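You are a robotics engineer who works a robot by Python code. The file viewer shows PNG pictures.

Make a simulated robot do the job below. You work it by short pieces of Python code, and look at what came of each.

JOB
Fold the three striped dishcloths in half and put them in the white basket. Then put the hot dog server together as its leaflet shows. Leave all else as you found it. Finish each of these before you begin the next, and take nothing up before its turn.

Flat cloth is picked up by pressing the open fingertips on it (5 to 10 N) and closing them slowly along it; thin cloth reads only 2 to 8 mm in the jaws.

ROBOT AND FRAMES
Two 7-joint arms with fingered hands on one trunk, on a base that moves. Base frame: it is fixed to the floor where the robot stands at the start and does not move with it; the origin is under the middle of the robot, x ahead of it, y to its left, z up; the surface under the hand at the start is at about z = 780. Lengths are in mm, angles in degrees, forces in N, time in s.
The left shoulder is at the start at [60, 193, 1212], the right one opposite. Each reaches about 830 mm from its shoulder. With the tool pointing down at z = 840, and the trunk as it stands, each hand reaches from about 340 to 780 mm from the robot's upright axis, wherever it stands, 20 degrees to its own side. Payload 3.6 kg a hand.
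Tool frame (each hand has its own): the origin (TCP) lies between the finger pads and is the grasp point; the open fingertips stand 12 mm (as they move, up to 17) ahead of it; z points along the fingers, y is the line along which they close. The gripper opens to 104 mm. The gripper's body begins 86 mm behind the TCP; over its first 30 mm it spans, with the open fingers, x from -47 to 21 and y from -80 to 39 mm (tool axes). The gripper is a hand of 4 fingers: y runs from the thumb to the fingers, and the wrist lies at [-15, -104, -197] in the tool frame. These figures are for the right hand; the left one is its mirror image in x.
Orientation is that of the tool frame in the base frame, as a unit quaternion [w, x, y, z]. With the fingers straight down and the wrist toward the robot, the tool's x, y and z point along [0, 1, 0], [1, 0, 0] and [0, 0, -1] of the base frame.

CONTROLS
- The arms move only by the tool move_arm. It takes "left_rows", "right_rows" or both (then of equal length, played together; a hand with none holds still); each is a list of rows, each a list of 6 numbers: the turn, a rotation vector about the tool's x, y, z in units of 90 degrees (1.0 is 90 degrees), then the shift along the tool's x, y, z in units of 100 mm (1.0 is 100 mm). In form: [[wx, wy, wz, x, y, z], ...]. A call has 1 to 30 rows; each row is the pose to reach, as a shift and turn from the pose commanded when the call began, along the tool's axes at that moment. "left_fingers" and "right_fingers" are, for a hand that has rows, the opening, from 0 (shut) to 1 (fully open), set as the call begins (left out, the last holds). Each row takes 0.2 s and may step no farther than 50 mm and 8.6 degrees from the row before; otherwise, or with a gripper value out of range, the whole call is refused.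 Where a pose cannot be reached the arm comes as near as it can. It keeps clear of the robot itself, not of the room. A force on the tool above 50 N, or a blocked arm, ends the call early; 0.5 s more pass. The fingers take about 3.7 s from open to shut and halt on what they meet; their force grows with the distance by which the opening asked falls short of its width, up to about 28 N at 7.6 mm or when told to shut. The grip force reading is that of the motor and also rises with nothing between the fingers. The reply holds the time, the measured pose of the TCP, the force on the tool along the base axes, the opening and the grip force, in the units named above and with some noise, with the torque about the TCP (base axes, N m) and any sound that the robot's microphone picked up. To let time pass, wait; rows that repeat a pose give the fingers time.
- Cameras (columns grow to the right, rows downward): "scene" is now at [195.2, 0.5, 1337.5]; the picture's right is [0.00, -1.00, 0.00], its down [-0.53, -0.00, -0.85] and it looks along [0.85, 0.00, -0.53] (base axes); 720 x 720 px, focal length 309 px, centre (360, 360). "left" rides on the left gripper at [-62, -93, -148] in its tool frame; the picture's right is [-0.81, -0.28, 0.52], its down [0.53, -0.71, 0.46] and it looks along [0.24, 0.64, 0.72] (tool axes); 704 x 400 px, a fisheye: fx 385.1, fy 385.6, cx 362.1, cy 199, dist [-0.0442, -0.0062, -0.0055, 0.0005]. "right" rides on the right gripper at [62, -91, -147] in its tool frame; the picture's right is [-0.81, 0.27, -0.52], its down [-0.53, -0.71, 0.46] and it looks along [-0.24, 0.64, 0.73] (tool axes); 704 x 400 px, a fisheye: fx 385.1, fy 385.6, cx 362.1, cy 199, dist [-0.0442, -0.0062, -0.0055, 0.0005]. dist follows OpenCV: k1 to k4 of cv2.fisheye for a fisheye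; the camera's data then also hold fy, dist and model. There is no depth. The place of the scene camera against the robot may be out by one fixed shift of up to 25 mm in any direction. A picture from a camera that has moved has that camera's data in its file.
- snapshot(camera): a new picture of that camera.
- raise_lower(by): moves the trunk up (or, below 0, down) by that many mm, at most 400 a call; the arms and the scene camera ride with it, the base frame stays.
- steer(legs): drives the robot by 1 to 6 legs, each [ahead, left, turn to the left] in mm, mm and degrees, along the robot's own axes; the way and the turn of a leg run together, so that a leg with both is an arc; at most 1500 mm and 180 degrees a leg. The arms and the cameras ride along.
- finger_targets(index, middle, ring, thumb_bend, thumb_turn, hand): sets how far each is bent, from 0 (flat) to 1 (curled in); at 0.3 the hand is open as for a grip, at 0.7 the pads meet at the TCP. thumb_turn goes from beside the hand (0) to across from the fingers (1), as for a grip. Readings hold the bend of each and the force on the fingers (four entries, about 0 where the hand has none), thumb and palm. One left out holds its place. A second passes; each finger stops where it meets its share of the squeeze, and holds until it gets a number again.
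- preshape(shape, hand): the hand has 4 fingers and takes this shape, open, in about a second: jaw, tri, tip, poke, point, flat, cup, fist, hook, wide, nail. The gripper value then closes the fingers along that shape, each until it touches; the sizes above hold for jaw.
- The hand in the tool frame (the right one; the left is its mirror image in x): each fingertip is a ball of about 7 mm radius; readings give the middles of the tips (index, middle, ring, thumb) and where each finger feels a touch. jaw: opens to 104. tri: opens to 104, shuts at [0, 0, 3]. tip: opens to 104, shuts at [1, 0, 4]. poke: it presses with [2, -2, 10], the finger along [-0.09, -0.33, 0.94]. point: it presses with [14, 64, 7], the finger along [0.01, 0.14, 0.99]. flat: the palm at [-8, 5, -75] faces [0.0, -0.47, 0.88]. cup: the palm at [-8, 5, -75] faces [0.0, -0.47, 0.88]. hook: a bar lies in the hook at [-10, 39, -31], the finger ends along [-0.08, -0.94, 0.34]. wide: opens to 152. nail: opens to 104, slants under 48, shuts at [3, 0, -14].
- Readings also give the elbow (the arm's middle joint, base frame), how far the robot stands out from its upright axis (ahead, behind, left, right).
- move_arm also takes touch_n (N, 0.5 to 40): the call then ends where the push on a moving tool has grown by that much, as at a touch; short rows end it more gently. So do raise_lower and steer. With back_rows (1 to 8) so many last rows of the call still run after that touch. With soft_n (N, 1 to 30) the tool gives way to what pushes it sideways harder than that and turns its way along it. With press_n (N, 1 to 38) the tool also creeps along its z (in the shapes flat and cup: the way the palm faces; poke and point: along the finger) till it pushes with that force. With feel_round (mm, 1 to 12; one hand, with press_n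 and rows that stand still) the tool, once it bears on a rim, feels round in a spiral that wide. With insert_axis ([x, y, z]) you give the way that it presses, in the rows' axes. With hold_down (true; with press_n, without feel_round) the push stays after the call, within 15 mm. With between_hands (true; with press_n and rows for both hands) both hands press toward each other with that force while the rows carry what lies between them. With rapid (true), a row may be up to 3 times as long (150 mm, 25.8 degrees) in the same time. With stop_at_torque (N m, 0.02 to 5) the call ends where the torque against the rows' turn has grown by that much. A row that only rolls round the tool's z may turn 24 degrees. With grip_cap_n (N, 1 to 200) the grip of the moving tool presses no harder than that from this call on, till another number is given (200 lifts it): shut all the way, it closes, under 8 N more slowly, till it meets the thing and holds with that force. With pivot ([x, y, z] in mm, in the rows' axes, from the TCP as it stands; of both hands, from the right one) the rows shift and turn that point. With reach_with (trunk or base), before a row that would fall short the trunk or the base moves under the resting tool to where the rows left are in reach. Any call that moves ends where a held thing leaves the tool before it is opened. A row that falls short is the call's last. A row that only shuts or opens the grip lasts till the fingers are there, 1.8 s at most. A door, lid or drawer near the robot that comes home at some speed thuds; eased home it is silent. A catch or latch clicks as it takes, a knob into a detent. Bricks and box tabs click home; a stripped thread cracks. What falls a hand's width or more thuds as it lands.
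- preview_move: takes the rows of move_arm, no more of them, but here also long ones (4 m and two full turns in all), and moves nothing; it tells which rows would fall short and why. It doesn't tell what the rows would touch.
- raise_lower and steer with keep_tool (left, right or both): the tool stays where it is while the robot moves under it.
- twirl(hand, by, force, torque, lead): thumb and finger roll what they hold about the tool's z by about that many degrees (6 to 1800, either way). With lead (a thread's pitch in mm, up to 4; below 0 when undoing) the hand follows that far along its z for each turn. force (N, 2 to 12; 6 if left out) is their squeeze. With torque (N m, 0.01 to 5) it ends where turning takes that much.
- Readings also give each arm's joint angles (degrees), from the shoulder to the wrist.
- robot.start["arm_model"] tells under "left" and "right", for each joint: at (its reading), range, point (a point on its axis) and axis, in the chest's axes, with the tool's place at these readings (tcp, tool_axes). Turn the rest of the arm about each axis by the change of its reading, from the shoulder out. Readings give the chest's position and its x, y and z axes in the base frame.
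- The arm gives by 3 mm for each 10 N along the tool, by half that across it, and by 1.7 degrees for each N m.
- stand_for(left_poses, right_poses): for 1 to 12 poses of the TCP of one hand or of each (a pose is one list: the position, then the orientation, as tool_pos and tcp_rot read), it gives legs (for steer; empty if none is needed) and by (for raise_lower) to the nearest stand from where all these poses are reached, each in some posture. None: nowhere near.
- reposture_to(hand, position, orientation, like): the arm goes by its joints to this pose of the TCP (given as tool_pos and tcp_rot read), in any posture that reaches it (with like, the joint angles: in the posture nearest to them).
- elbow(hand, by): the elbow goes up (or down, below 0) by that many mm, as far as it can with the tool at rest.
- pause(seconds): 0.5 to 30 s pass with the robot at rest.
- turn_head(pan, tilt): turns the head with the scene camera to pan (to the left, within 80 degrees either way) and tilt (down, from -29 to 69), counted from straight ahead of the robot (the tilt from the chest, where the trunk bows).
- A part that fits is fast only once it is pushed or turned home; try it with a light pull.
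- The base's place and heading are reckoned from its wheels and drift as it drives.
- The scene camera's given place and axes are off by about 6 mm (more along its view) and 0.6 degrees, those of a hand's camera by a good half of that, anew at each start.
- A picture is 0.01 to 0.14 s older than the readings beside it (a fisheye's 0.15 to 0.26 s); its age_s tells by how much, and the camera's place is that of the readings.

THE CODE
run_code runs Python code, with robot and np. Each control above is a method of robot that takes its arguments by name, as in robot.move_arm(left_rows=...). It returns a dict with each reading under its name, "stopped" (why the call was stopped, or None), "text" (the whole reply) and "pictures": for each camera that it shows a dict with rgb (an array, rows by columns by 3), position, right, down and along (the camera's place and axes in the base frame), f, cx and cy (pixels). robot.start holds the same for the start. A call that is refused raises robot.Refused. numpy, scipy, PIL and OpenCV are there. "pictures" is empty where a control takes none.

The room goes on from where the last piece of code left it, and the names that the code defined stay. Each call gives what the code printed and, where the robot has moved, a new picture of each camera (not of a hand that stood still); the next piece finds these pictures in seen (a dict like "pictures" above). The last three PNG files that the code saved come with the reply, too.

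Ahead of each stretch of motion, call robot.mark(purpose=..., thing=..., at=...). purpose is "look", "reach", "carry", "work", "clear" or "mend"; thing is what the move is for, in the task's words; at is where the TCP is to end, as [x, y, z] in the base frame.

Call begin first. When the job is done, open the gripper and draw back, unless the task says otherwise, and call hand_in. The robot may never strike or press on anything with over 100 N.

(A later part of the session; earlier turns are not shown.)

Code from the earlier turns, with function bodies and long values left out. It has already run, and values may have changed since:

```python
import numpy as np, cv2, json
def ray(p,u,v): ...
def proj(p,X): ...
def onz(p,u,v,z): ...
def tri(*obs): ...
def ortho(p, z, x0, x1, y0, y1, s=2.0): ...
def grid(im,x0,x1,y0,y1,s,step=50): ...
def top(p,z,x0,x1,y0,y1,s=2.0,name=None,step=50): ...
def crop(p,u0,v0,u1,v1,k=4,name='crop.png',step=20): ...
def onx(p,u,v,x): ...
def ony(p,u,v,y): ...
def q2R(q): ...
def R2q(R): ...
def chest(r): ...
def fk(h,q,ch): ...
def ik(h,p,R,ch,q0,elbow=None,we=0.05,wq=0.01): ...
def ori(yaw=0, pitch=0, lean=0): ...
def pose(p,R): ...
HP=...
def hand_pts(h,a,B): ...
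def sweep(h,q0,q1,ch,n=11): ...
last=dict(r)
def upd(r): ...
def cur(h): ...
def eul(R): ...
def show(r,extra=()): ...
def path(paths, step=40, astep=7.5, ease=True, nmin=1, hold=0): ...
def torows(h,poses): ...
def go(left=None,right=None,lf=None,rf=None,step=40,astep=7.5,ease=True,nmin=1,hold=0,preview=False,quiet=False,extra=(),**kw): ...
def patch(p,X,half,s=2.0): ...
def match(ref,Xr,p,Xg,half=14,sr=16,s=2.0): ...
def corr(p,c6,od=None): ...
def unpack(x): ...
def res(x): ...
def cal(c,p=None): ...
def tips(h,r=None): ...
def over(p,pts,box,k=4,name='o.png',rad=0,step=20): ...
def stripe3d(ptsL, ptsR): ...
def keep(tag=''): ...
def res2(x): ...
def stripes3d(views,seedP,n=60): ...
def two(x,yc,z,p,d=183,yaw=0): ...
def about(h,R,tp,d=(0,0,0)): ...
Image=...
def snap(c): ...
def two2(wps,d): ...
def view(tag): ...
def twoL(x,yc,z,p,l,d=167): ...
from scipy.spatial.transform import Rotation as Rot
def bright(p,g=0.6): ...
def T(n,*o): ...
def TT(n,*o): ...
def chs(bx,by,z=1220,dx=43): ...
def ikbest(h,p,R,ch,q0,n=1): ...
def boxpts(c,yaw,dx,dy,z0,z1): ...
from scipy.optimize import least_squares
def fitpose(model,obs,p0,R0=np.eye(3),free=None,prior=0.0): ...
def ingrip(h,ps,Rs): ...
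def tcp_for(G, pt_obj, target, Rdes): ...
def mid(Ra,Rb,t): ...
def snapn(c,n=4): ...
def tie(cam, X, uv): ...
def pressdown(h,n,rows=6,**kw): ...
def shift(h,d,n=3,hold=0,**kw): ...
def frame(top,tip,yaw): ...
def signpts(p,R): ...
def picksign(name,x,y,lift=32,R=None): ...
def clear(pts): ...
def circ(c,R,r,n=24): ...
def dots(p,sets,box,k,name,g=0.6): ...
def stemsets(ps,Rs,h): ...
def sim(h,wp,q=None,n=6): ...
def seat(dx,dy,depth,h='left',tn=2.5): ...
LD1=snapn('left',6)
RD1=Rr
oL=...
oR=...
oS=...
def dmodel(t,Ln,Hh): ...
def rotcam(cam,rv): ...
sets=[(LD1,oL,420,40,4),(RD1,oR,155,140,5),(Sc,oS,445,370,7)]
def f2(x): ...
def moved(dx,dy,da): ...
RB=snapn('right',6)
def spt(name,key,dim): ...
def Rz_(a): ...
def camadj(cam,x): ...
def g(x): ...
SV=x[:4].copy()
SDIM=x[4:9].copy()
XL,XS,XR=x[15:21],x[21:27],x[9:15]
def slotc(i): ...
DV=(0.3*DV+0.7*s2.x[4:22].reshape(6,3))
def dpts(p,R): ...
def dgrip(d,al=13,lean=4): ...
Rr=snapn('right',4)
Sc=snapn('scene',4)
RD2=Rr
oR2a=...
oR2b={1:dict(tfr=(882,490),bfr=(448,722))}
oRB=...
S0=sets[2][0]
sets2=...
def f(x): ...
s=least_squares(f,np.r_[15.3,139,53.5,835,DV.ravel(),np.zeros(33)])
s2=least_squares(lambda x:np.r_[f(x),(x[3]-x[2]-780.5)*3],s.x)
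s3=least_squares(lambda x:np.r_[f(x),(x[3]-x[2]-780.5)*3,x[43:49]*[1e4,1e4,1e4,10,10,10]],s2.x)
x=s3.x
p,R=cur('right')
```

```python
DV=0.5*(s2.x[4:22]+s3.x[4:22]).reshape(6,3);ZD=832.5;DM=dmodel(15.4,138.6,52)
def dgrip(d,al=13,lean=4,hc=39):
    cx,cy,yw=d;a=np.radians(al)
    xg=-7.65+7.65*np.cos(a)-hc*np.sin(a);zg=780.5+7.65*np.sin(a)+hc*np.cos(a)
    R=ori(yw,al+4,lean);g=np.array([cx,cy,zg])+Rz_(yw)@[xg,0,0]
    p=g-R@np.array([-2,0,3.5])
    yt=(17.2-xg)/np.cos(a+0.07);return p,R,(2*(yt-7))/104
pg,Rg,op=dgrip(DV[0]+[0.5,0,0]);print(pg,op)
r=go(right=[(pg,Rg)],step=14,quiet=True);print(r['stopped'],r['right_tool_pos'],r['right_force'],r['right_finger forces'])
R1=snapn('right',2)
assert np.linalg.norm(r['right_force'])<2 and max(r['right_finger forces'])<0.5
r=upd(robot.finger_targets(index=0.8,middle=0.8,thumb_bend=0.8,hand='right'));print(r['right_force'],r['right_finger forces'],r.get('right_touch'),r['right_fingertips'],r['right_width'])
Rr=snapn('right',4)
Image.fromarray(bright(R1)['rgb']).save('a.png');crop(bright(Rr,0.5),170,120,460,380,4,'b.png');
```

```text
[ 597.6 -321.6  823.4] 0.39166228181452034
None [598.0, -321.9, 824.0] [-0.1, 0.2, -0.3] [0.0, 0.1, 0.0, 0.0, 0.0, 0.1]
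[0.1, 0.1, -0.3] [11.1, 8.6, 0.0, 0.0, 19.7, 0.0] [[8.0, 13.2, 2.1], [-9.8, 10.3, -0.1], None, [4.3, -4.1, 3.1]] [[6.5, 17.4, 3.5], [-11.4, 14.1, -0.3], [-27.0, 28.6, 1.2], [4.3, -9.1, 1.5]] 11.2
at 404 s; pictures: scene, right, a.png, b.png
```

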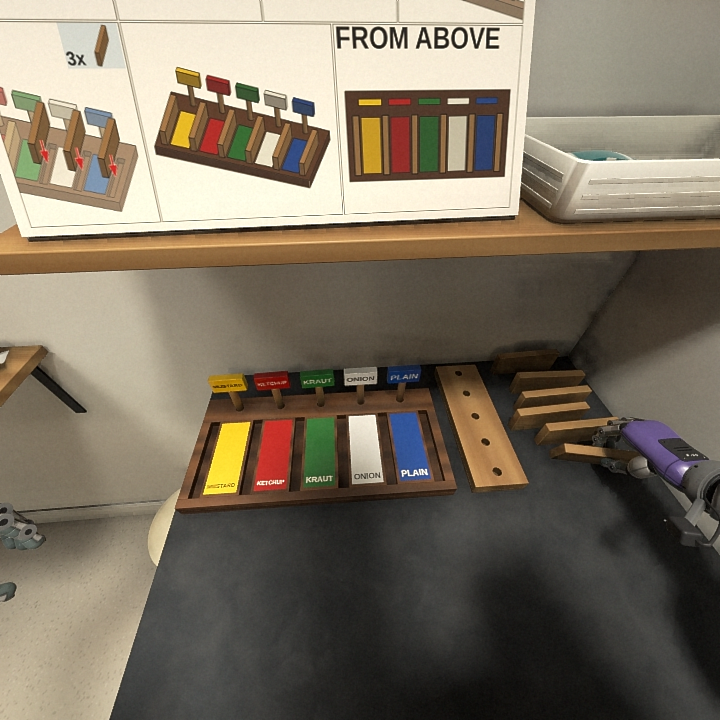

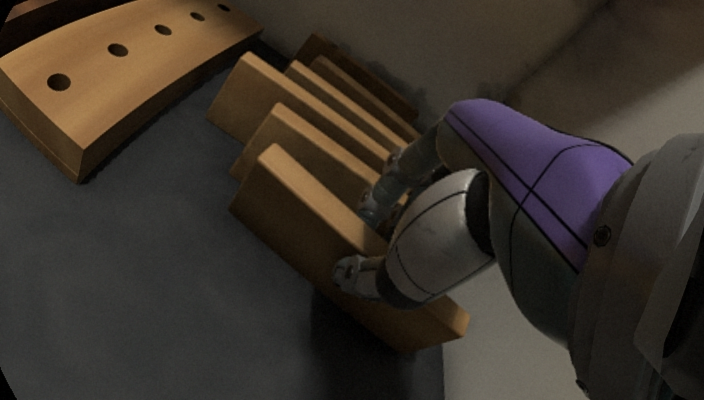

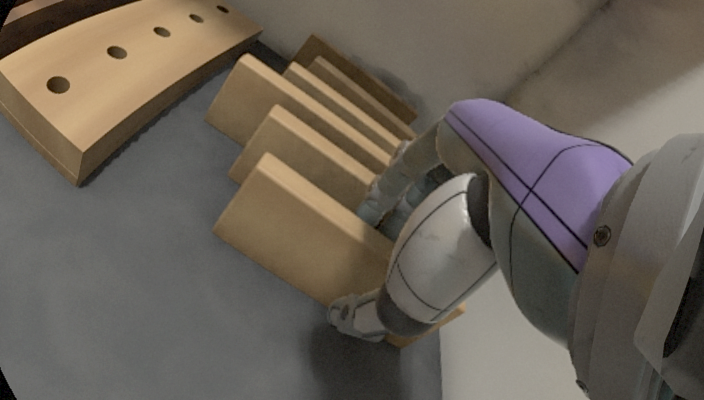

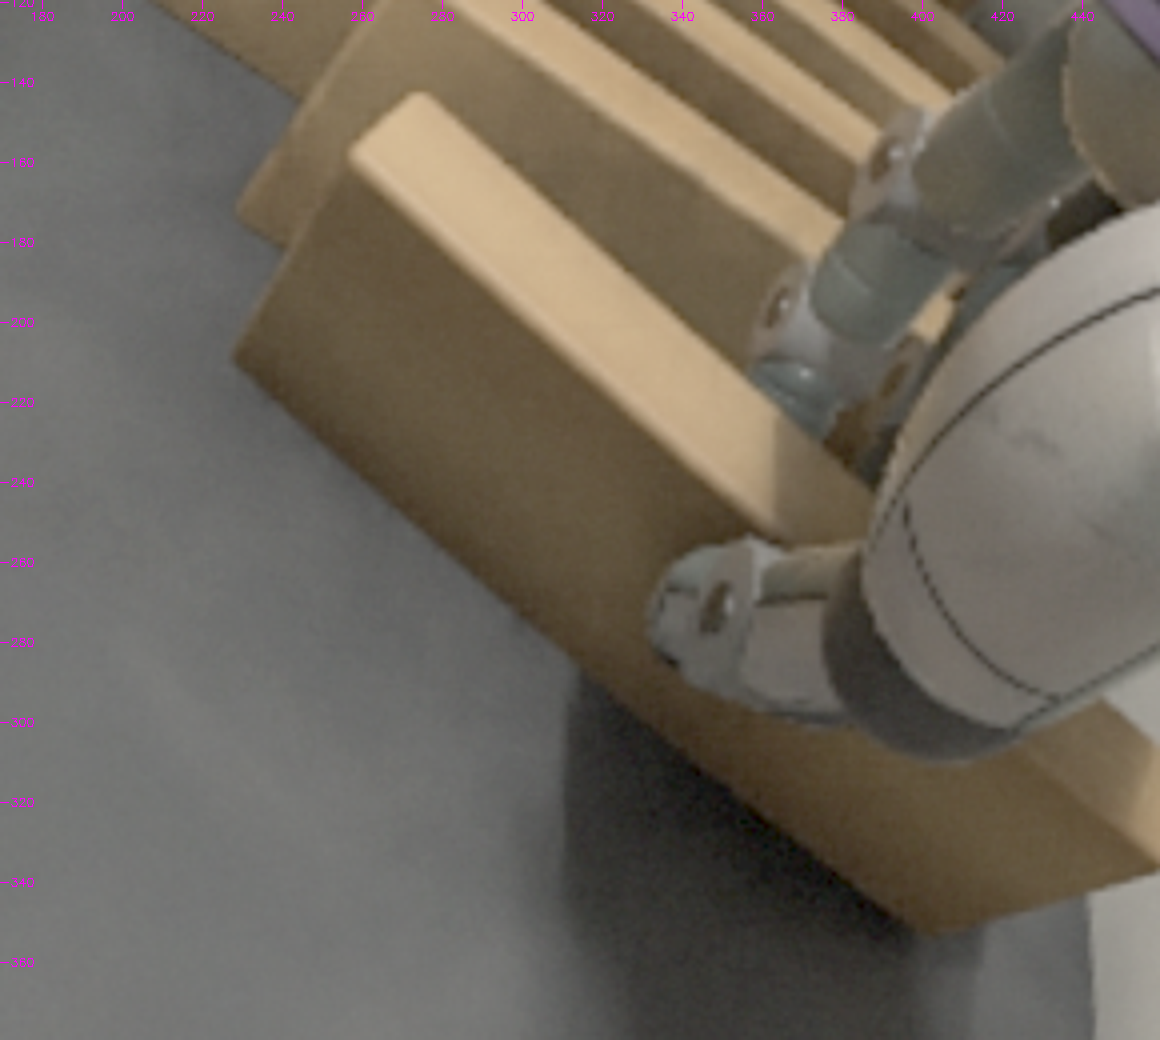

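```python
print(r['right_bend'])
crop(bright(Rr,0.5),390,280,490,370,10,'a.png',10)
def cc(u0,v0,k): return lambda X,Y:(u0+X/k-.5,v0+Y/k-.5)
c=cc(170,120,4)
obs=[(Rr,'tbl',*c(422,88)),(Rr,'tfl',*c(347,152)),(Rr,'bfl',*c(230,358)),(Rr,'bfr',*c(928,940)),(Rr,'tfr',464,336.5),(Rr,'tbr',470.5,316.5)]
pd,Rd,_=fitpose(DM,obs,np.array([598,-324,833.]))
Gd=ingrip('right',pd,Rd);print(Gd[0],[np.round(q_) for q_ in dpts(pd,Rd)])
```

```text
[0.64, 0.68, 0.54, 0.66, 1.0]
pos [ 600.4 -319.8  834.9] yaw,pitch,roll [-12.5 -15.3   0. ] extra [] res [0.2, -0.0, 0.3, 0.3, -0.6, -0.5, 1.2, 0.5, -0.7, 1.0, -0.3, -1.2]
[  1.3   5.5 -10. ] [array([ 608., -251.,  833.]), array([ 578., -386.,  833.]), array([ 623., -254.,  837.]), array([ 593., -389.,  837.]), array([ 622., -253.,  783.]), array([ 592., -389.,  783.]), array([ 636., -257.,  787.]), array([ 606., -392.,  787.])]
at 404 s; pictures: a.png
```

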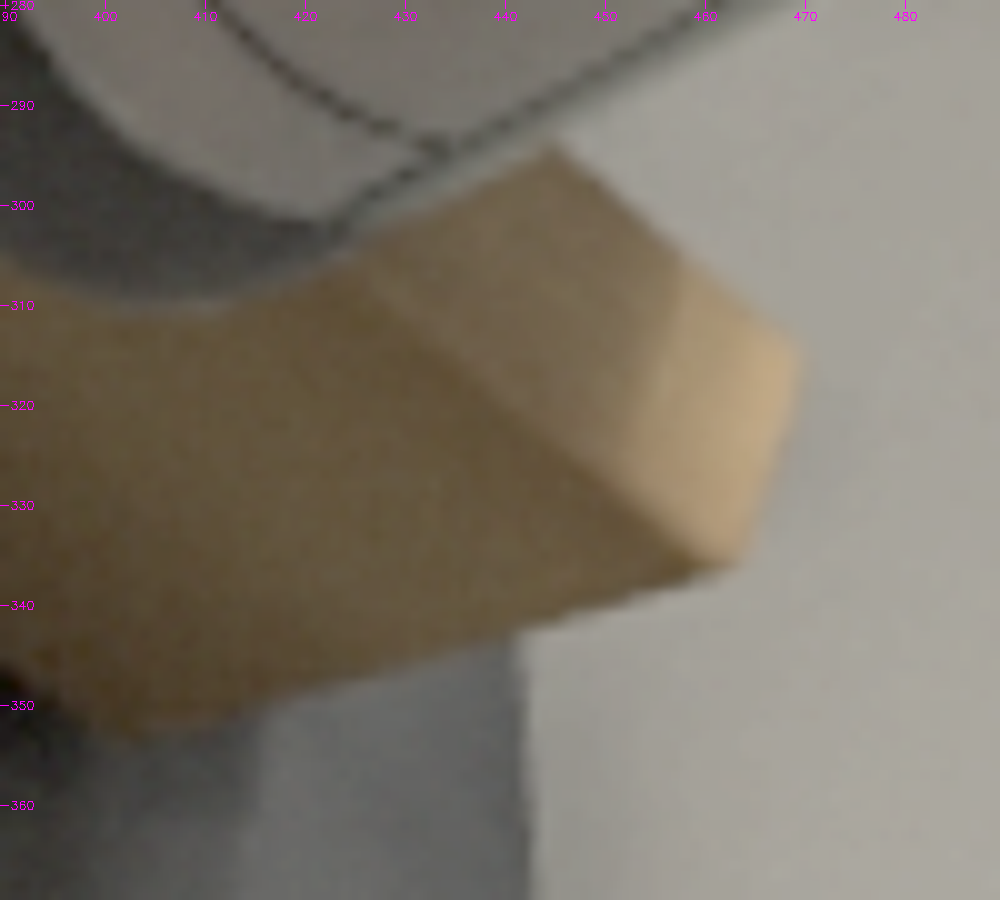

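```python
DB=np.array([0,0,-52.])
def slotpose(i,Gd,dz): return tcp_for(Gd,DB,slotc(i)+[0,0,dz],Rz_(90+SV[3]))
pt,Rt=slotpose(1,Gd,9);print(pt,eul(Rt))
p,R=cur('right')
wp=[(p+[-6,0,30],R),(p+[-6,22,62],mid(R,Rt,.03)),((605,-190,892),mid(R,Rt,.3)),((630,0,885),mid(R,Rt,.72)),((650,200,875),mid(R,Rt,.97)),(pt+[0,-25,8],Rt),(pt,Rt)]
sim('right',wp);go(right=wp,preview=True)
```

```text
[664.2 362.6 859.3] [100.4   1.9   1.1]
[ 592. -322.  854.] [-22.  26.  45. 122.  49. -40.  -7.] 0.0 0.0 elb [ 150. -266. 1011.] wr [ 434. -320. 1013.] clr 199
[ 592. -300.  886.] [-24.  27.  48. 128.  49. -45.  -5.] 0.0 0.0 elb [ 149. -274. 1020.] wr [ 436. -305. 1046.] clr 178
[ 605 -190  892] [-24.  42.  38. 133.  60. -46. -15.] 0.0 0.0 elb [ 196. -325. 1051.] wr [ 477. -256. 1063.] clr 134
[630   0 885] [ 27.  53. -13. 125.  68. -63. -28.] 0.0 0.0 elb [ 383. -310. 1022.] wr [ 592. -116. 1073.] clr 56
[650 200 875] [ 60.  21. -41.  98.  64. -80. -39.] 0.0 0.0 elb [ 505. -129.  985.] wr [ 674.   90. 1068.] clr 53
[664. 338. 867.] [ 71.  -1. -48.  70.  59. -74. -44.] 0.0 0.0 elb [ 530.   -2. 1016.] wr [ 695.  230. 1061.] clr 60
[664. 363. 859.] [ 73.  -5. -49.  63.  58. -71. -45.] 0.0 0.0 elb [ 528.   21. 1025.] wr [ 695.  255. 1053.] clr 68
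22 rows: every row is in reach
right fingertips at the last pose, as now bent (base frame): [[653.0, 378.0, 855.0], [671.0, 379.0, 858.0], [684.0, 396.0, 858.0], [660.0, 353.0, 855.0]]
at 404 s; pictures: scene
```

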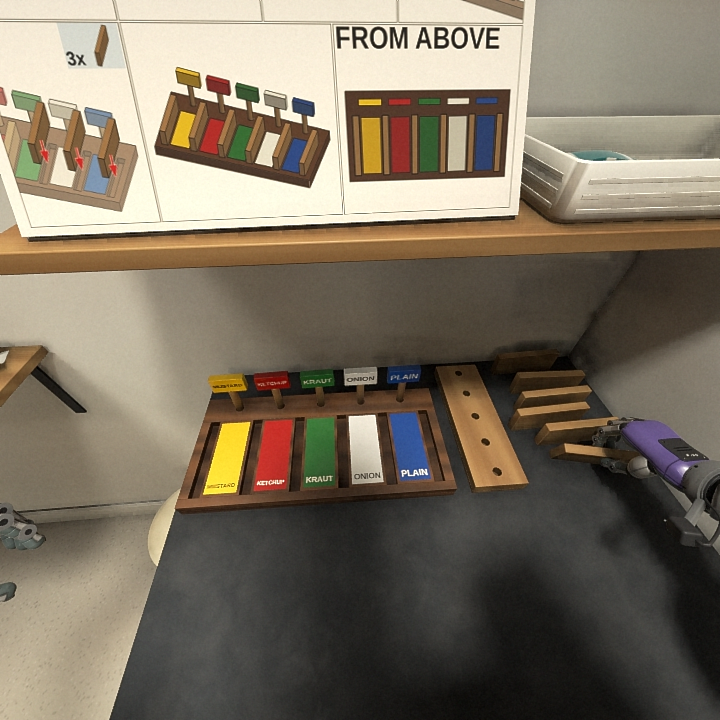

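```python
def simy(h,wp,q=None,show_=False):
    ch=chest(last);q=np.array(last[h+'_joint angles']) if q is None else np.array(q,float)
    out=path({h:wp})[h];E=[]
    for p1,R1 in out:
        q,e1,e2,pts=ik(h,p1,R1,ch,q);P=hand_pts(h,p1,R1);E.append([pts[3][1],(P[:,1]-HP[:,3]).min(),clear(pts),e1])
        if show_: print(np.round(p1),np.round(q),np.round(pts[3]))
    E=np.array(E);print(len(out),'rows; elbow ymin',round(E[:,0].min()),'hand ymin',round(E[:,1].min()),'shelf',E[:,2].min(),'err',round(E[:,3].max(),1),'q',np.round(q),'elb',np.round(pts[3]));return q
simy('right',wp)
for a,b,c_,x1 in ((.1,.4,.85,625),(.05,.3,.8,635),(.15,.5,.9,650)):
    w2=[(p+[-6,0,30],R),(p+[-4,22,62],R),((x1,-190,890),mid(R,Rt,a)),((655,0,880),mid(R,Rt,b)),((660,200,875),mid(R,Rt,c_)),(pt+[0,-25,8],Rt),(pt,Rt)]
    simy('right',w2)
```

```text
22 rows; elbow ymin -354 hand ymin -375 shelf 49.0 err 0.0 q [ 73.  -5. -49.  63.  58. -71. -45.] elb [ 528.   21. 1025.]
21 rows; elbow ymin -265 hand ymin -375 shelf 55.0 err 0.0 q [ 70.  -8. -42.  63.  52. -75. -48.] elb [ 515.   32. 1016.]
22 rows; elbow ymin -265 hand ymin -375 shelf 56.0 err 0.0 q [ 69.  -9. -39.  63.  50. -76. -49.] elb [ 511.   36. 1013.]
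21 rows; elbow ymin -293 hand ymin -375 shelf 54.0 err 0.0 q [ 71.  -7. -45.  63.  55. -74. -47.] elb [ 520.   28. 1019.]
at 404 s; pictures: none, as the robot has not moved
```

```python
wp=[(p+[-6,0,30],R),(p+[-4,22,62],R),((625,-190,890),mid(R,Rt,.1)),((655,0,880),mid(R,Rt,.42)),((660,200,875),mid(R,Rt,.86)),(pt+[0,-25,8],Rt),(pt,Rt)]
robot.mark(purpose='carry',thing='divider',at=list(np.round(pt)))
r=go(right=wp,extra=('finger forces','fingertips'))
def slotpts(i,z=0): return [SV[:3]+Rz_(SV[3])@spt('s%d'%i,k,SDIM)+[0,0,z] for k in ('nl','nr','fr','fl')]
def lines(im,cam,polys,box,k,col):
    for P in polys:
        for a,b in zip(P,P[1:]+P[:1]):
            for t in np.linspace(0,1,max(2,int(np.linalg.norm(a-b)/3))):
                u,v=proj(cam,a*(1-t)+b*t);cv2.circle(im,(int((u-box[0]+.5)*k),int((v-box[1]+.5)*k)),1,col,-1)
def dview(cam,pd,Rd,i,box,k,name,g=0.55):
    im=crop(bright(cam,g),*box,k,None,20)
    lines(im,cam,[[pd+Rd@DM[q] for q in ('bfl','bbl','bbr','bfr')],[pd+Rd@DM[q] for q in ('tfl','tbl','tbr','tfr')]],box,k,(0,255,0));lines(im,cam,[slotpts(i)],box,k,(255,0,0))
    Image.fromarray(im).save(name)
def cams3():
    return snapn('right',4),camadj(snapn('left',4),XL),camadj(snapn('scene',4),XS)
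Rr,L,Sc=cams3();p,R=cur('right');pd=p+R@Gd[0];Rd=R@Gd[1]
dview(Rr,pd,Rd,1,(190,130,490,400),4,'a.png');dview(L,pd,Rd,1,(360,90,500,250),7,'b.png');dview(Sc,pd,Rd,1,(150,390,260,510),8,'c.png')
```

```text
t 408.7 stopped None | base [200.6, 104.6, 11.7] chest [241.2, 108.2, 1221.1] out [570.0, 260.0, 520.0, 260.0]
  left [486.2, 471.8, 935.1] ypl [-7.7  9.8 24. ] F [0.3, 0.0, -0.2] w 27.4 g 0.1 elb [90.0, 509.0, 1018.0] q [-6, 44, 36, 124, 86, -66, -8]
      finger forces [0.0, 0.1, 0.1, 0.0, 0.0, 0.0]
      fingertips [[-5.5, 20.9, 3.5], [11.3, 21.2, 3.4], [26.5, 21.1, -0.1], [0.8, -21.9, 2.6]]
  right [662.6, 363.1, 857.3] ypl [100.4   1.6   1.1] F [-0.7, 0.5, -1.0] w 10.9 g 19.3 elb [534.0, 16.0, 1030.0] q [75, -4, -53, 63, 62, -69, -44]
      finger forces [11.2, 8.4, 0.1, 0.0, 19.6, 0.0]
      fingertips [[6.5, 17.4, 3.5], [-11.4, 14.1, -0.3], [-27.0, 28.6, 1.2], [3.8, -9.2, 3.5]]
  * right_touch [[8.2, 12.7, 1.8], [-10.4, 9.2, 0.7], None, [3.8, -4.1, 3.0]]
  * right joints allow a turn about the tool's z of [130.0, -30.0]
at 409 s; pictures: scene, right, a.png, b.png, c.png
```

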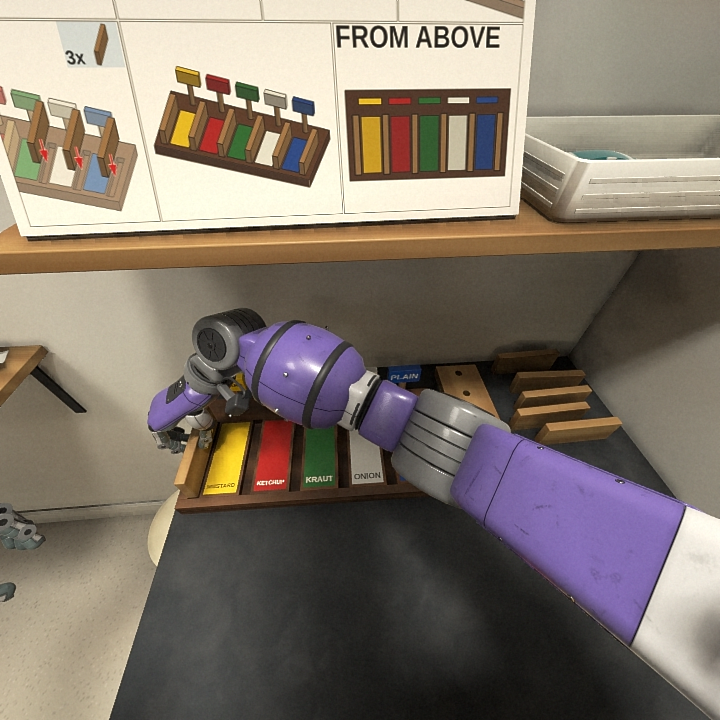

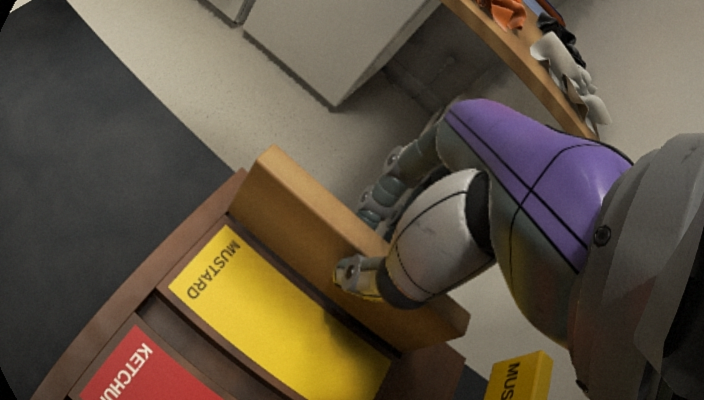

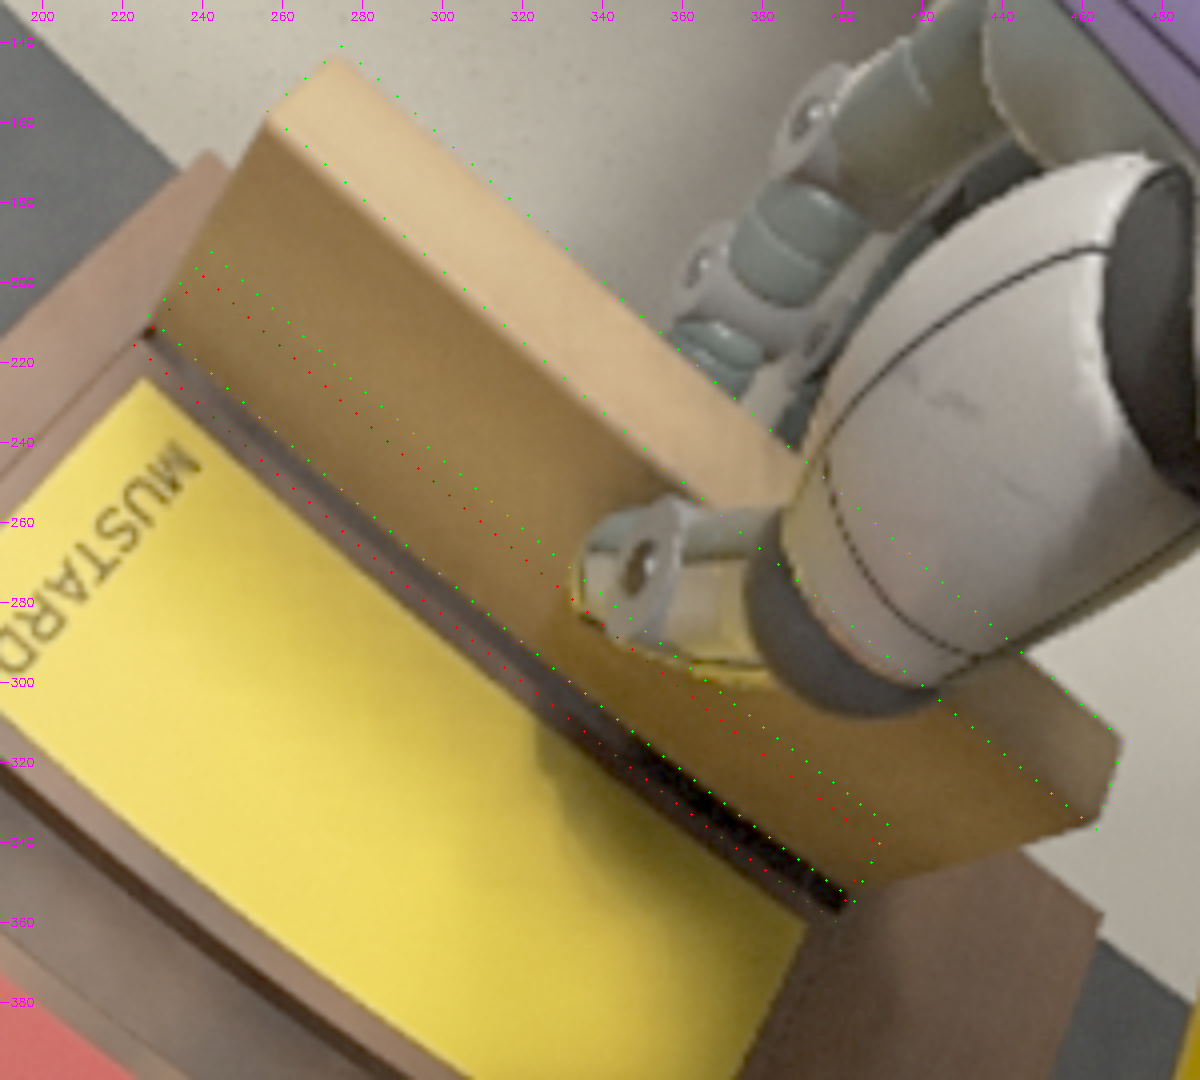

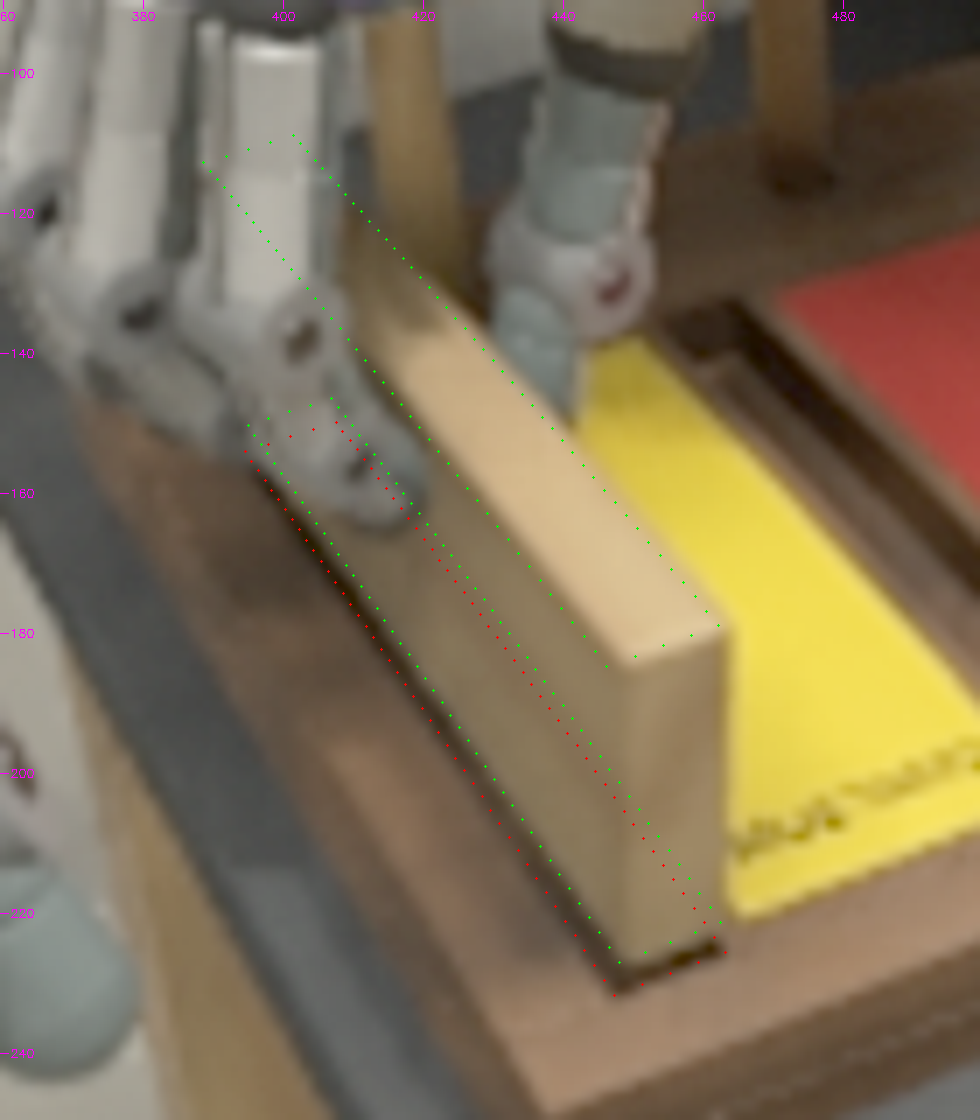

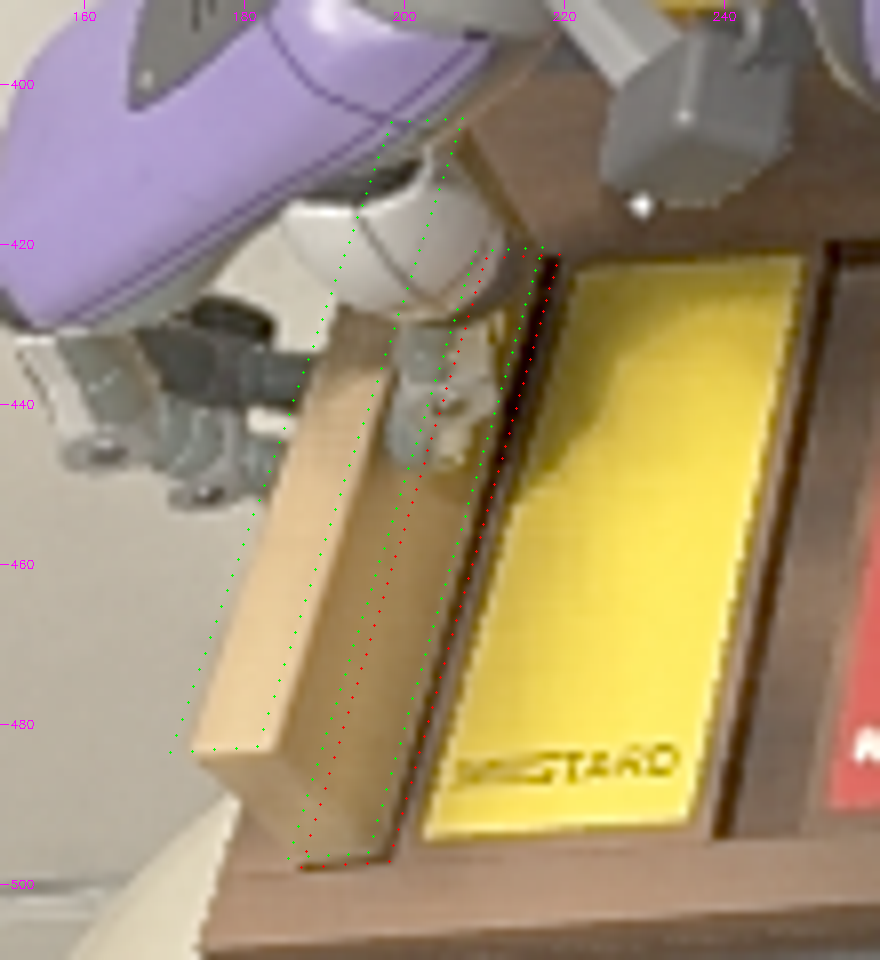

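```python
from scipy.ndimage import map_coordinates,gaussian_filter
HANDPOLY=np.array([(350,205),(378,140),(440,95),(704,90),(704,400),(560,400),(530,330),(490,275),(448,298),(415,316),(380,310),(345,300),(326,285),(326,258),(352,248),(380,250),(384,238)],np.int32)
def hitbox(o,X,P,R,half):
    a=R.T@(o-P);d=R.T@(X-P)-a
    with np.errstate(divide='ignore',invalid='ignore'):
        t1=(-half-a)/d;t2=(half-a)/d
    return np.minimum(t1,t2).max()<min(np.maximum(t1,t2).min(),1)
def armballs():
    p,R=cur('right');q,_,_,pts=ik('right',p,R,chest(last),np.array(last['right_joint angles']))
    B=[(p+R@np.array(c[:3]),c[3]) for c in [(6,18,2,10),(-11,16,0,10),(-27,28,0,10),(4,-10,2,11),(6,30,-10,12),(-11,28,-12,12),(-27,38,-14,12),(6,40,-32,13),(-11,40,-32,13),(-27,45,-35,13),(4,-22,-15,14),(0,-25,-38,18),(-5,-28,-62,28),(6,35,-55,14),(-11,35,-55,14),(-27,38,-55,14),(-11,20,-80,38),(-13,-15,-100,42),(-13,-50,-125,42),(62,-91,-147,30),(-15,-75,-160,48),(-15,-104,-197,62)]]
    for a,b in ((pts[5],pts[3]),(pts[3],pts[1])):
        B+=[(a*(1-t)+b*t,68) for t in np.linspace(0,1,9)]
    return B
PLACED=[]
def visible(cam,X,kind,boxes,balls,grow):
    u,v=proj(cam,X);Hh,W=cam['rgb'].shape[:2]
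    if not(6<u<W-6 and 6<v<Hh-6): return False
    o=np.array(cam['position'])
    if kind=='R' and cv2.pointPolygonTest(HANDPOLY,(float(u),float(v)),True)>-2: return False
    if kind=='L' and u<385: return False
    if kind!='R':
        d=X-o;n=np.linalg.norm(d);d=d/n
        for c,r_ in balls:
            s_=np.clip((c-o)@d,0,n)
            if np.linalg.norm(o+d*s_-c)<r_: return False
    for (P,R),gr in zip(boxes,grow):
        if hitbox(o,X,P+R@[0,0,-26],R,np.array([7.7,69.3,26])+gr): return False
    return True
def findedge(img,cam,X,dX,rng):
    a=proj(cam,X);t=proj(cam,X+dX)-a;t=t/np.linalg.norm(t);n=np.array([-t[1],t[0]])
    s_=np.arange(-rng-1,rng+1.01,0.25);pr=0
    for w in (-1.5,-.5,.5,1.5):
        P=a+w*t+s_[:,None]*n;pr=pr+np.stack([map_coordinates(img[...,c],[P[:,1],P[:,0]],order=3,prefilter=False) for c in range(3)],1)/4
    g_=np.linalg.norm(pr[4:]-pr[:-4],axis=1);s2_=s_[2:-2];j=int(np.argmax(g_))
    if j<1 or j>len(g_)-2 or g_[j]<4: return None
    dd=(g_[j-1]-g_[j+1])/(2*(g_[j-1]-2*g_[j]+g_[j+1])+1e-9)
    return a+n*(s2_[j]+0.25*dd),n,g_[j]
DEDGE={'R':[('tbl','tbr'),('bfl','bfr'),('tfl','bfl'),('tfr','bfr'),('tfl','tbl'),('tfr','tbr'),('tfl','tfr')],
       'L':[('tbl','tbr'),('tfl','tfr'),('tfl','tbl'),('tfl','bfl'),('tbr','tfr'),('bbl','bbr')],
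       'S':[('tbl','tbr'),('tfl','tfr'),('tfl','tbl'),('tbl','bbl'),('tbr','tfr')]}
def servedges(i,kind):
    E=[]
    for j in range(1,6):
        if abs(j+0.5-i)>(1.6 if kind=='R' else 2.6): continue
        c=[SV[:3]+Rz_(SV[3])@spt('p%d'%j,k,SDIM) for k in ('nl','nr','fr','fl')];E+=list(zip(c,c[1:]+c[:1]))
    return E
def edgefit(cams,pd,Rd,i,rngs=(4,2,1.5,1.2),extra=None,dedge=None,draw=None):
    dedge=dedge or DEDGE;kinds=list(cams);imgs={k:gaussian_filter(cams[k]['rgb'].astype(float),(0.4,0.4,0)) for k in kinds};balls=armballs()
    x=np.zeros(6+6*len(kinds));pd0,Rd0=pd.copy(),Rd.copy();pr,Rr_=cur('right')
    def state(x):
        C={k:camadj(cams[k],x[6+6*n:12+6*n]) for n,k in enumerate(kinds)}
        return pd0+x[:3],Rot.from_rotvec(x[3:6]).as_matrix()@Rd0,C
    for rng in rngs:
        P,R,C=state(x);M=[];boxes=[(P,R)]+PLACED
        for k in kinds:
            rr=rng*(1 if k=='R' else 0.7)
            for a,b in dedge[k]:
                A,B=DM[a],DM[b];ln=np.linalg.norm(B-A)
                for t in (np.linspace(.04,.96,20) if ln>100 else np.linspace(.12,.88,8) if ln>30 else np.linspace(.3,.7,3)):
                    m=A*(1-t)+B*t;X=P+R@m
                    if visible(C[k],X,k,boxes,balls,[-0.6]+[2]*len(PLACED)):
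                        e=findedge(imgs[k],C[k],X,R@(B-A)/ln,rr)
                        if e: M.append((k,1,m,e[0],e[1]))
            for A,B in servedges(i,k)+((extra or {}).get(k,[])):
                ln=np.linalg.norm(B-A)
                for t in np.linspace(.06,.94,max(3,int(ln/9))):
                    X=A*(1-t)+B*t
                    if visible(C[k],X,k,boxes,balls,[2]*len(boxes)):
                        e=findedge(imgs[k],C[k],X,(B-A)/ln,rr)
                        if e and e[2]>7: M.append((k,0,X,e[0],e[1]))
        def res(x):
            P,R,C=state(x);e=[(proj(C[k],P+R@m if d else m)-uv)@n for k,d,m,uv,n in M]
            w=np.concatenate([[150,150,150,.5,.5,.5] if k!='S' else [100,100,100,.3,.3,.3] for k in kinds])
            return np.r_[e,x[6:]*w,x[:3]*.05,x[3:6]*5]
        s=least_squares(res,x,loss='soft_l1',f_scale=0.3,x_scale=np.tile([1,1,1,.005,.005,.005],1).tolist()+np.tile([.003,.003,.003,1,1,1],len(kinds)).tolist());x=s.x
    P,R,C=state(x);e=s.fun[:len(M)]
    for k in kinds: print(k,[(sum(1 for m in M if m[0]==k and m[1]==d),round(float(np.sqrt(np.mean([ee**2 for ee,m in zip(e,M) if m[0]==k and m[1]==d] or [0]))),2)) for d in (1,0)],end=' ')
    Rs_=Rz_(90+SV[3]);off=P+R@DB-slotc(i);ang=np.degrees(Rot.from_matrix(R@Rs_.T).as_rotvec())
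    print('\nbottom centre - slot',np.round(off,2),'rot about x,y,z',np.round(ang,2))
    if draw:
        for k,nm in zip(kinds,('a.png','b.png','c.png')):
            uv=np.array([proj(C[k],X) for X in dpts(P,R)]);mg=25 if k=='R' else 18;Hh,W=cams[k]['rgb'].shape[:2]
            box=(max(0,int(uv[:,0].min()-mg)),max(0,int(uv[:,1].min()-mg)),min(W,int(uv[:,0].max()+mg)),min(Hh,int(uv[:,1].max()+mg)));z=max(3,min(10,int(1000/max(box[2]-box[0],box[3]-box[1]))))
            dview(C[k],P,R,i,box,z,nm);im=np.array(Image.open(nm))
            for m in M:
                if m[0]==k: cv2.circle(im,(int((m[3][0]-box[0]+.5)*z),int((m[3][1]-box[1]+.5)*z)),2,(0,0,255),1)
            Image.fromarray(im).save(nm)
    return P,R,C,off,ang
P,Rf,C,off,ang=edgefit({'R':Rr,'L':L,'S':Sc},pd,Rd,1,draw=True);print(pd+Rd@DB-slotc(1))
```

```text
R [(62, 0.4), (42, 0.56)] L [(49, 0.28), (74, 0.4)] S [(32, 0.23), (73, 0.21)] 
bottom centre - slot [-1.8 -1.   6.6] rot about x,y,z [ 0.5 -0.4  0.5]
[-1.6  0.3  7. ]
at 409 s; pictures: a.png, b.png, c.png
```

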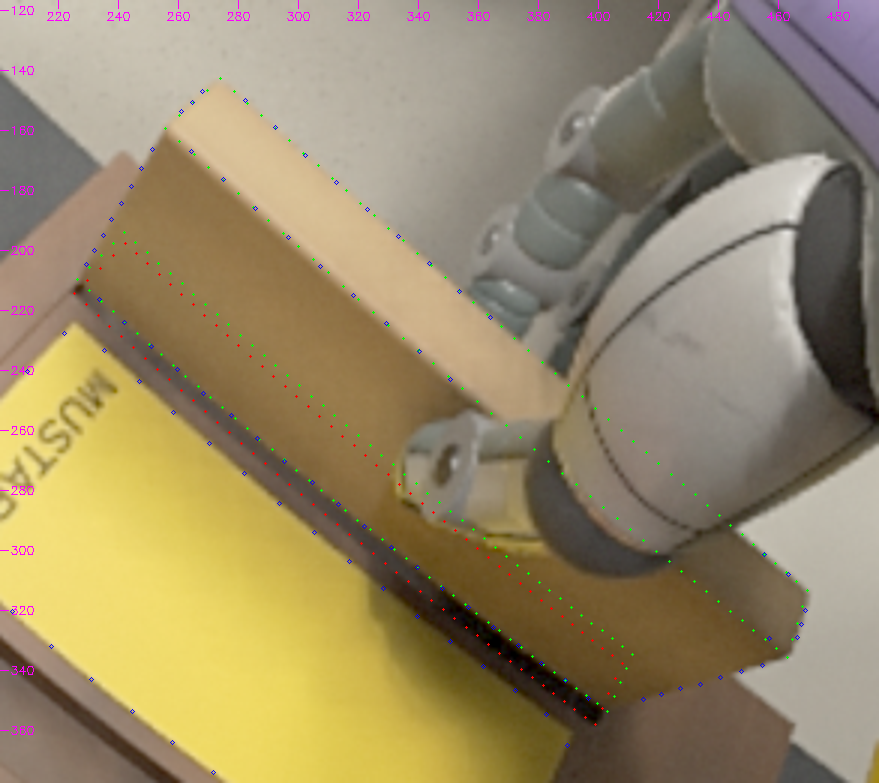

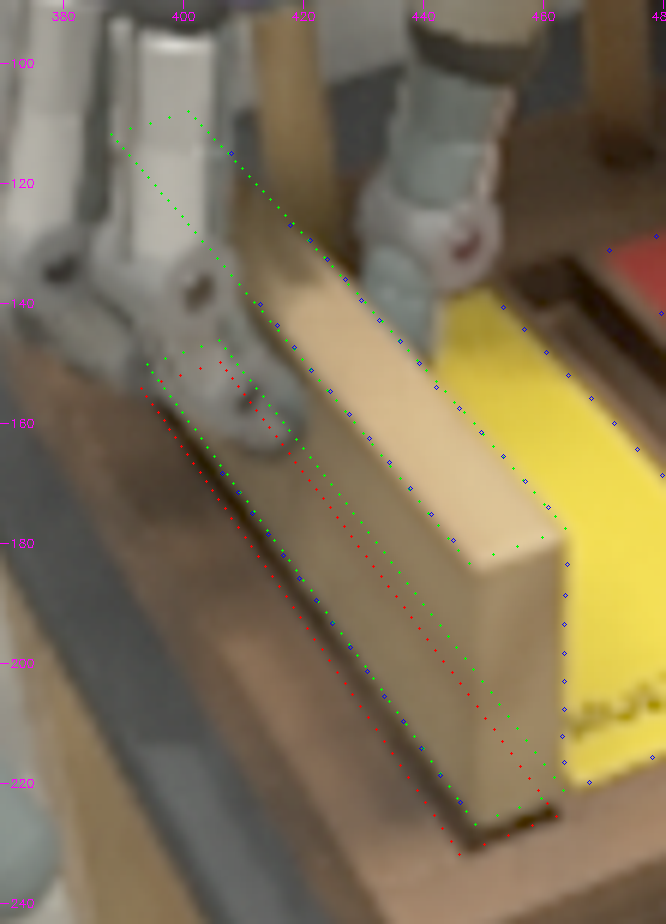

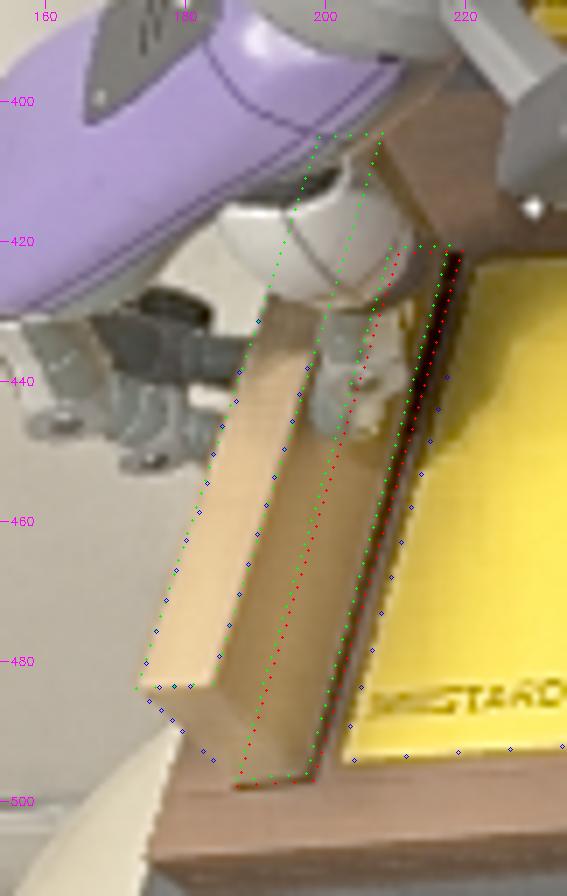

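```python
DEDGE['L']+=[('bfl','bbl'),('tbl','bbl')];DEDGE['S']+=[('bfl','bbl')]
DM0=dict(DM)
for dims in ((15.4,138.6,52),(15.4,139.6,52),(15.4,137.6,52),(15.4,138.6,53),(14.8,138.6,52),(15.4,138.6,51)):
    DM=dmodel(*dims);DB=np.array([0,0,-dims[2]]);print(dims,end=' ');edgefit({'R':Rr,'L':L,'S':Sc},P,Rf,1,rngs=(3,2,1.5))
DM=DM0;DB=np.array([0,0,-52.])
```

```text
(15.4, 138.6, 52) R [(62, 0.39), (42, 0.53)] L [(63, 0.38), (79, 0.52)] S [(33, 0.26), (70, 0.22)] 
bottom centre - slot [-1.9 -0.9  6.5] rot about x,y,z [ 0.8 -0.6  0.5]
(15.4, 139.6, 52) R [(62, 0.38), (42, 0.52)] L [(63, 0.37), (76, 0.51)] S [(31, 0.25), (70, 0.22)] 
bottom centre - slot [-1.5 -0.8  6.3] rot about x,y,z [ 0.8 -0.5  0.6]
(15.4, 137.6, 52) R [(62, 0.43), (42, 0.65)] L [(62, 0.4), (80, 0.52)] S [(34, 0.26), (70, 0.22)] 
bottom centre - slot [-2.2 -1.1  6.6] rot about x,y,z [ 0.7 -0.7  0.4]
(15.4, 138.6, 53) R [(62, 0.34), (42, 0.56)] L [(63, 0.33), (78, 0.53)] S [(31, 0.25), (68, 0.21)] 
bottom centre - slot [-1.8 -0.6  5.9] rot about x,y,z [ 0.8 -0.5  0.6]
(14.8, 138.6, 52) R [(63, 0.41), (42, 0.57)] L [(62, 0.35), (81, 0.49)] S [(32, 0.19), (68, 0.24)] 
bottom centre - slot [-1.8 -1.2  6.5] rot about x,y,z [ 0.6 -0.9  0.5]
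(15.4, 138.6, 51) R [(63, 0.45), (42, 0.53)] L [(62, 0.45), (81, 0.5)] S [(34, 0.3), (67, 0.24)] 
bottom centre - slot [-1.9 -1.2  7. ] rot about x,y,z [ 0.7 -0.7  0.4]
at 409 s; pictures: none, as the robot has not moved
```

```python
DM=dmodel(15.2,139.4,53);DB=np.array([0,0,-53.])
def corrrows(P,Rf,off,ang,zs):
    # rows that bring the divider's bottom centre over the slot, at heights zs above the rim
    p,R=cur('right');B=P+Rf@DB;Rc=Rot.from_rotvec(-np.radians(ang)).as_matrix();rows=[]
    for z in zs:
        Bn=B-off+[0,0,z];pn=Bn+Rc@(p-B)
        rows.append([*(np.degrees(Rot.from_matrix(R.T@Rc@R).as_rotvec())/90),*(R.T@(pn-p)/100)])
    return [[float(v) for v in r_] for r_ in rows]
P,Rf,C,off,ang=edgefit({'R':Rr,'L':L,'S':Sc},P,Rf,1,rngs=(2,1.5,1.2))
Gd=ingrip('right',P,Rf)
r=upd(robot.move_arm(right_rows=corrrows(P,Rf,off,ang,[4,2.5])));print(r['right_tool_pos'],r['right_force'])
Rr,L,Sc=cams3();p,R=cur('right');pd=p+R@Gd[0];Rd=R@Gd[1];print(pd+Rd@DB-slotc(1))
P,Rf,C,off,ang=edgefit({'R':Rr,'L':L,'S':Sc},pd,Rd,1,draw=True)
```

```text
R [(62, 0.3), (42, 0.55)] L [(62, 0.29), (67, 0.21)] S [(32, 0.2), (73, 0.21)] 
bottom centre - slot [-1.5 -0.4  5.5] rot about x,y,z [ 0.7 -0.4  0.6]
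[664.6, 364.0, 854.4] [-0.6, 0.3, -1.4]
[0.5 0.1 2.6]
R [(60, 0.37), (43, 0.56)] L [(66, 0.32), (72, 0.34)] S [(36, 0.23), (78, 0.22)] 
bottom centre - slot [0.1 0.1 3.5] rot about x,y,z [ 0.3 -0.2  0.1]
at 410 s; pictures: scene, a.png, b.png, c.png
```

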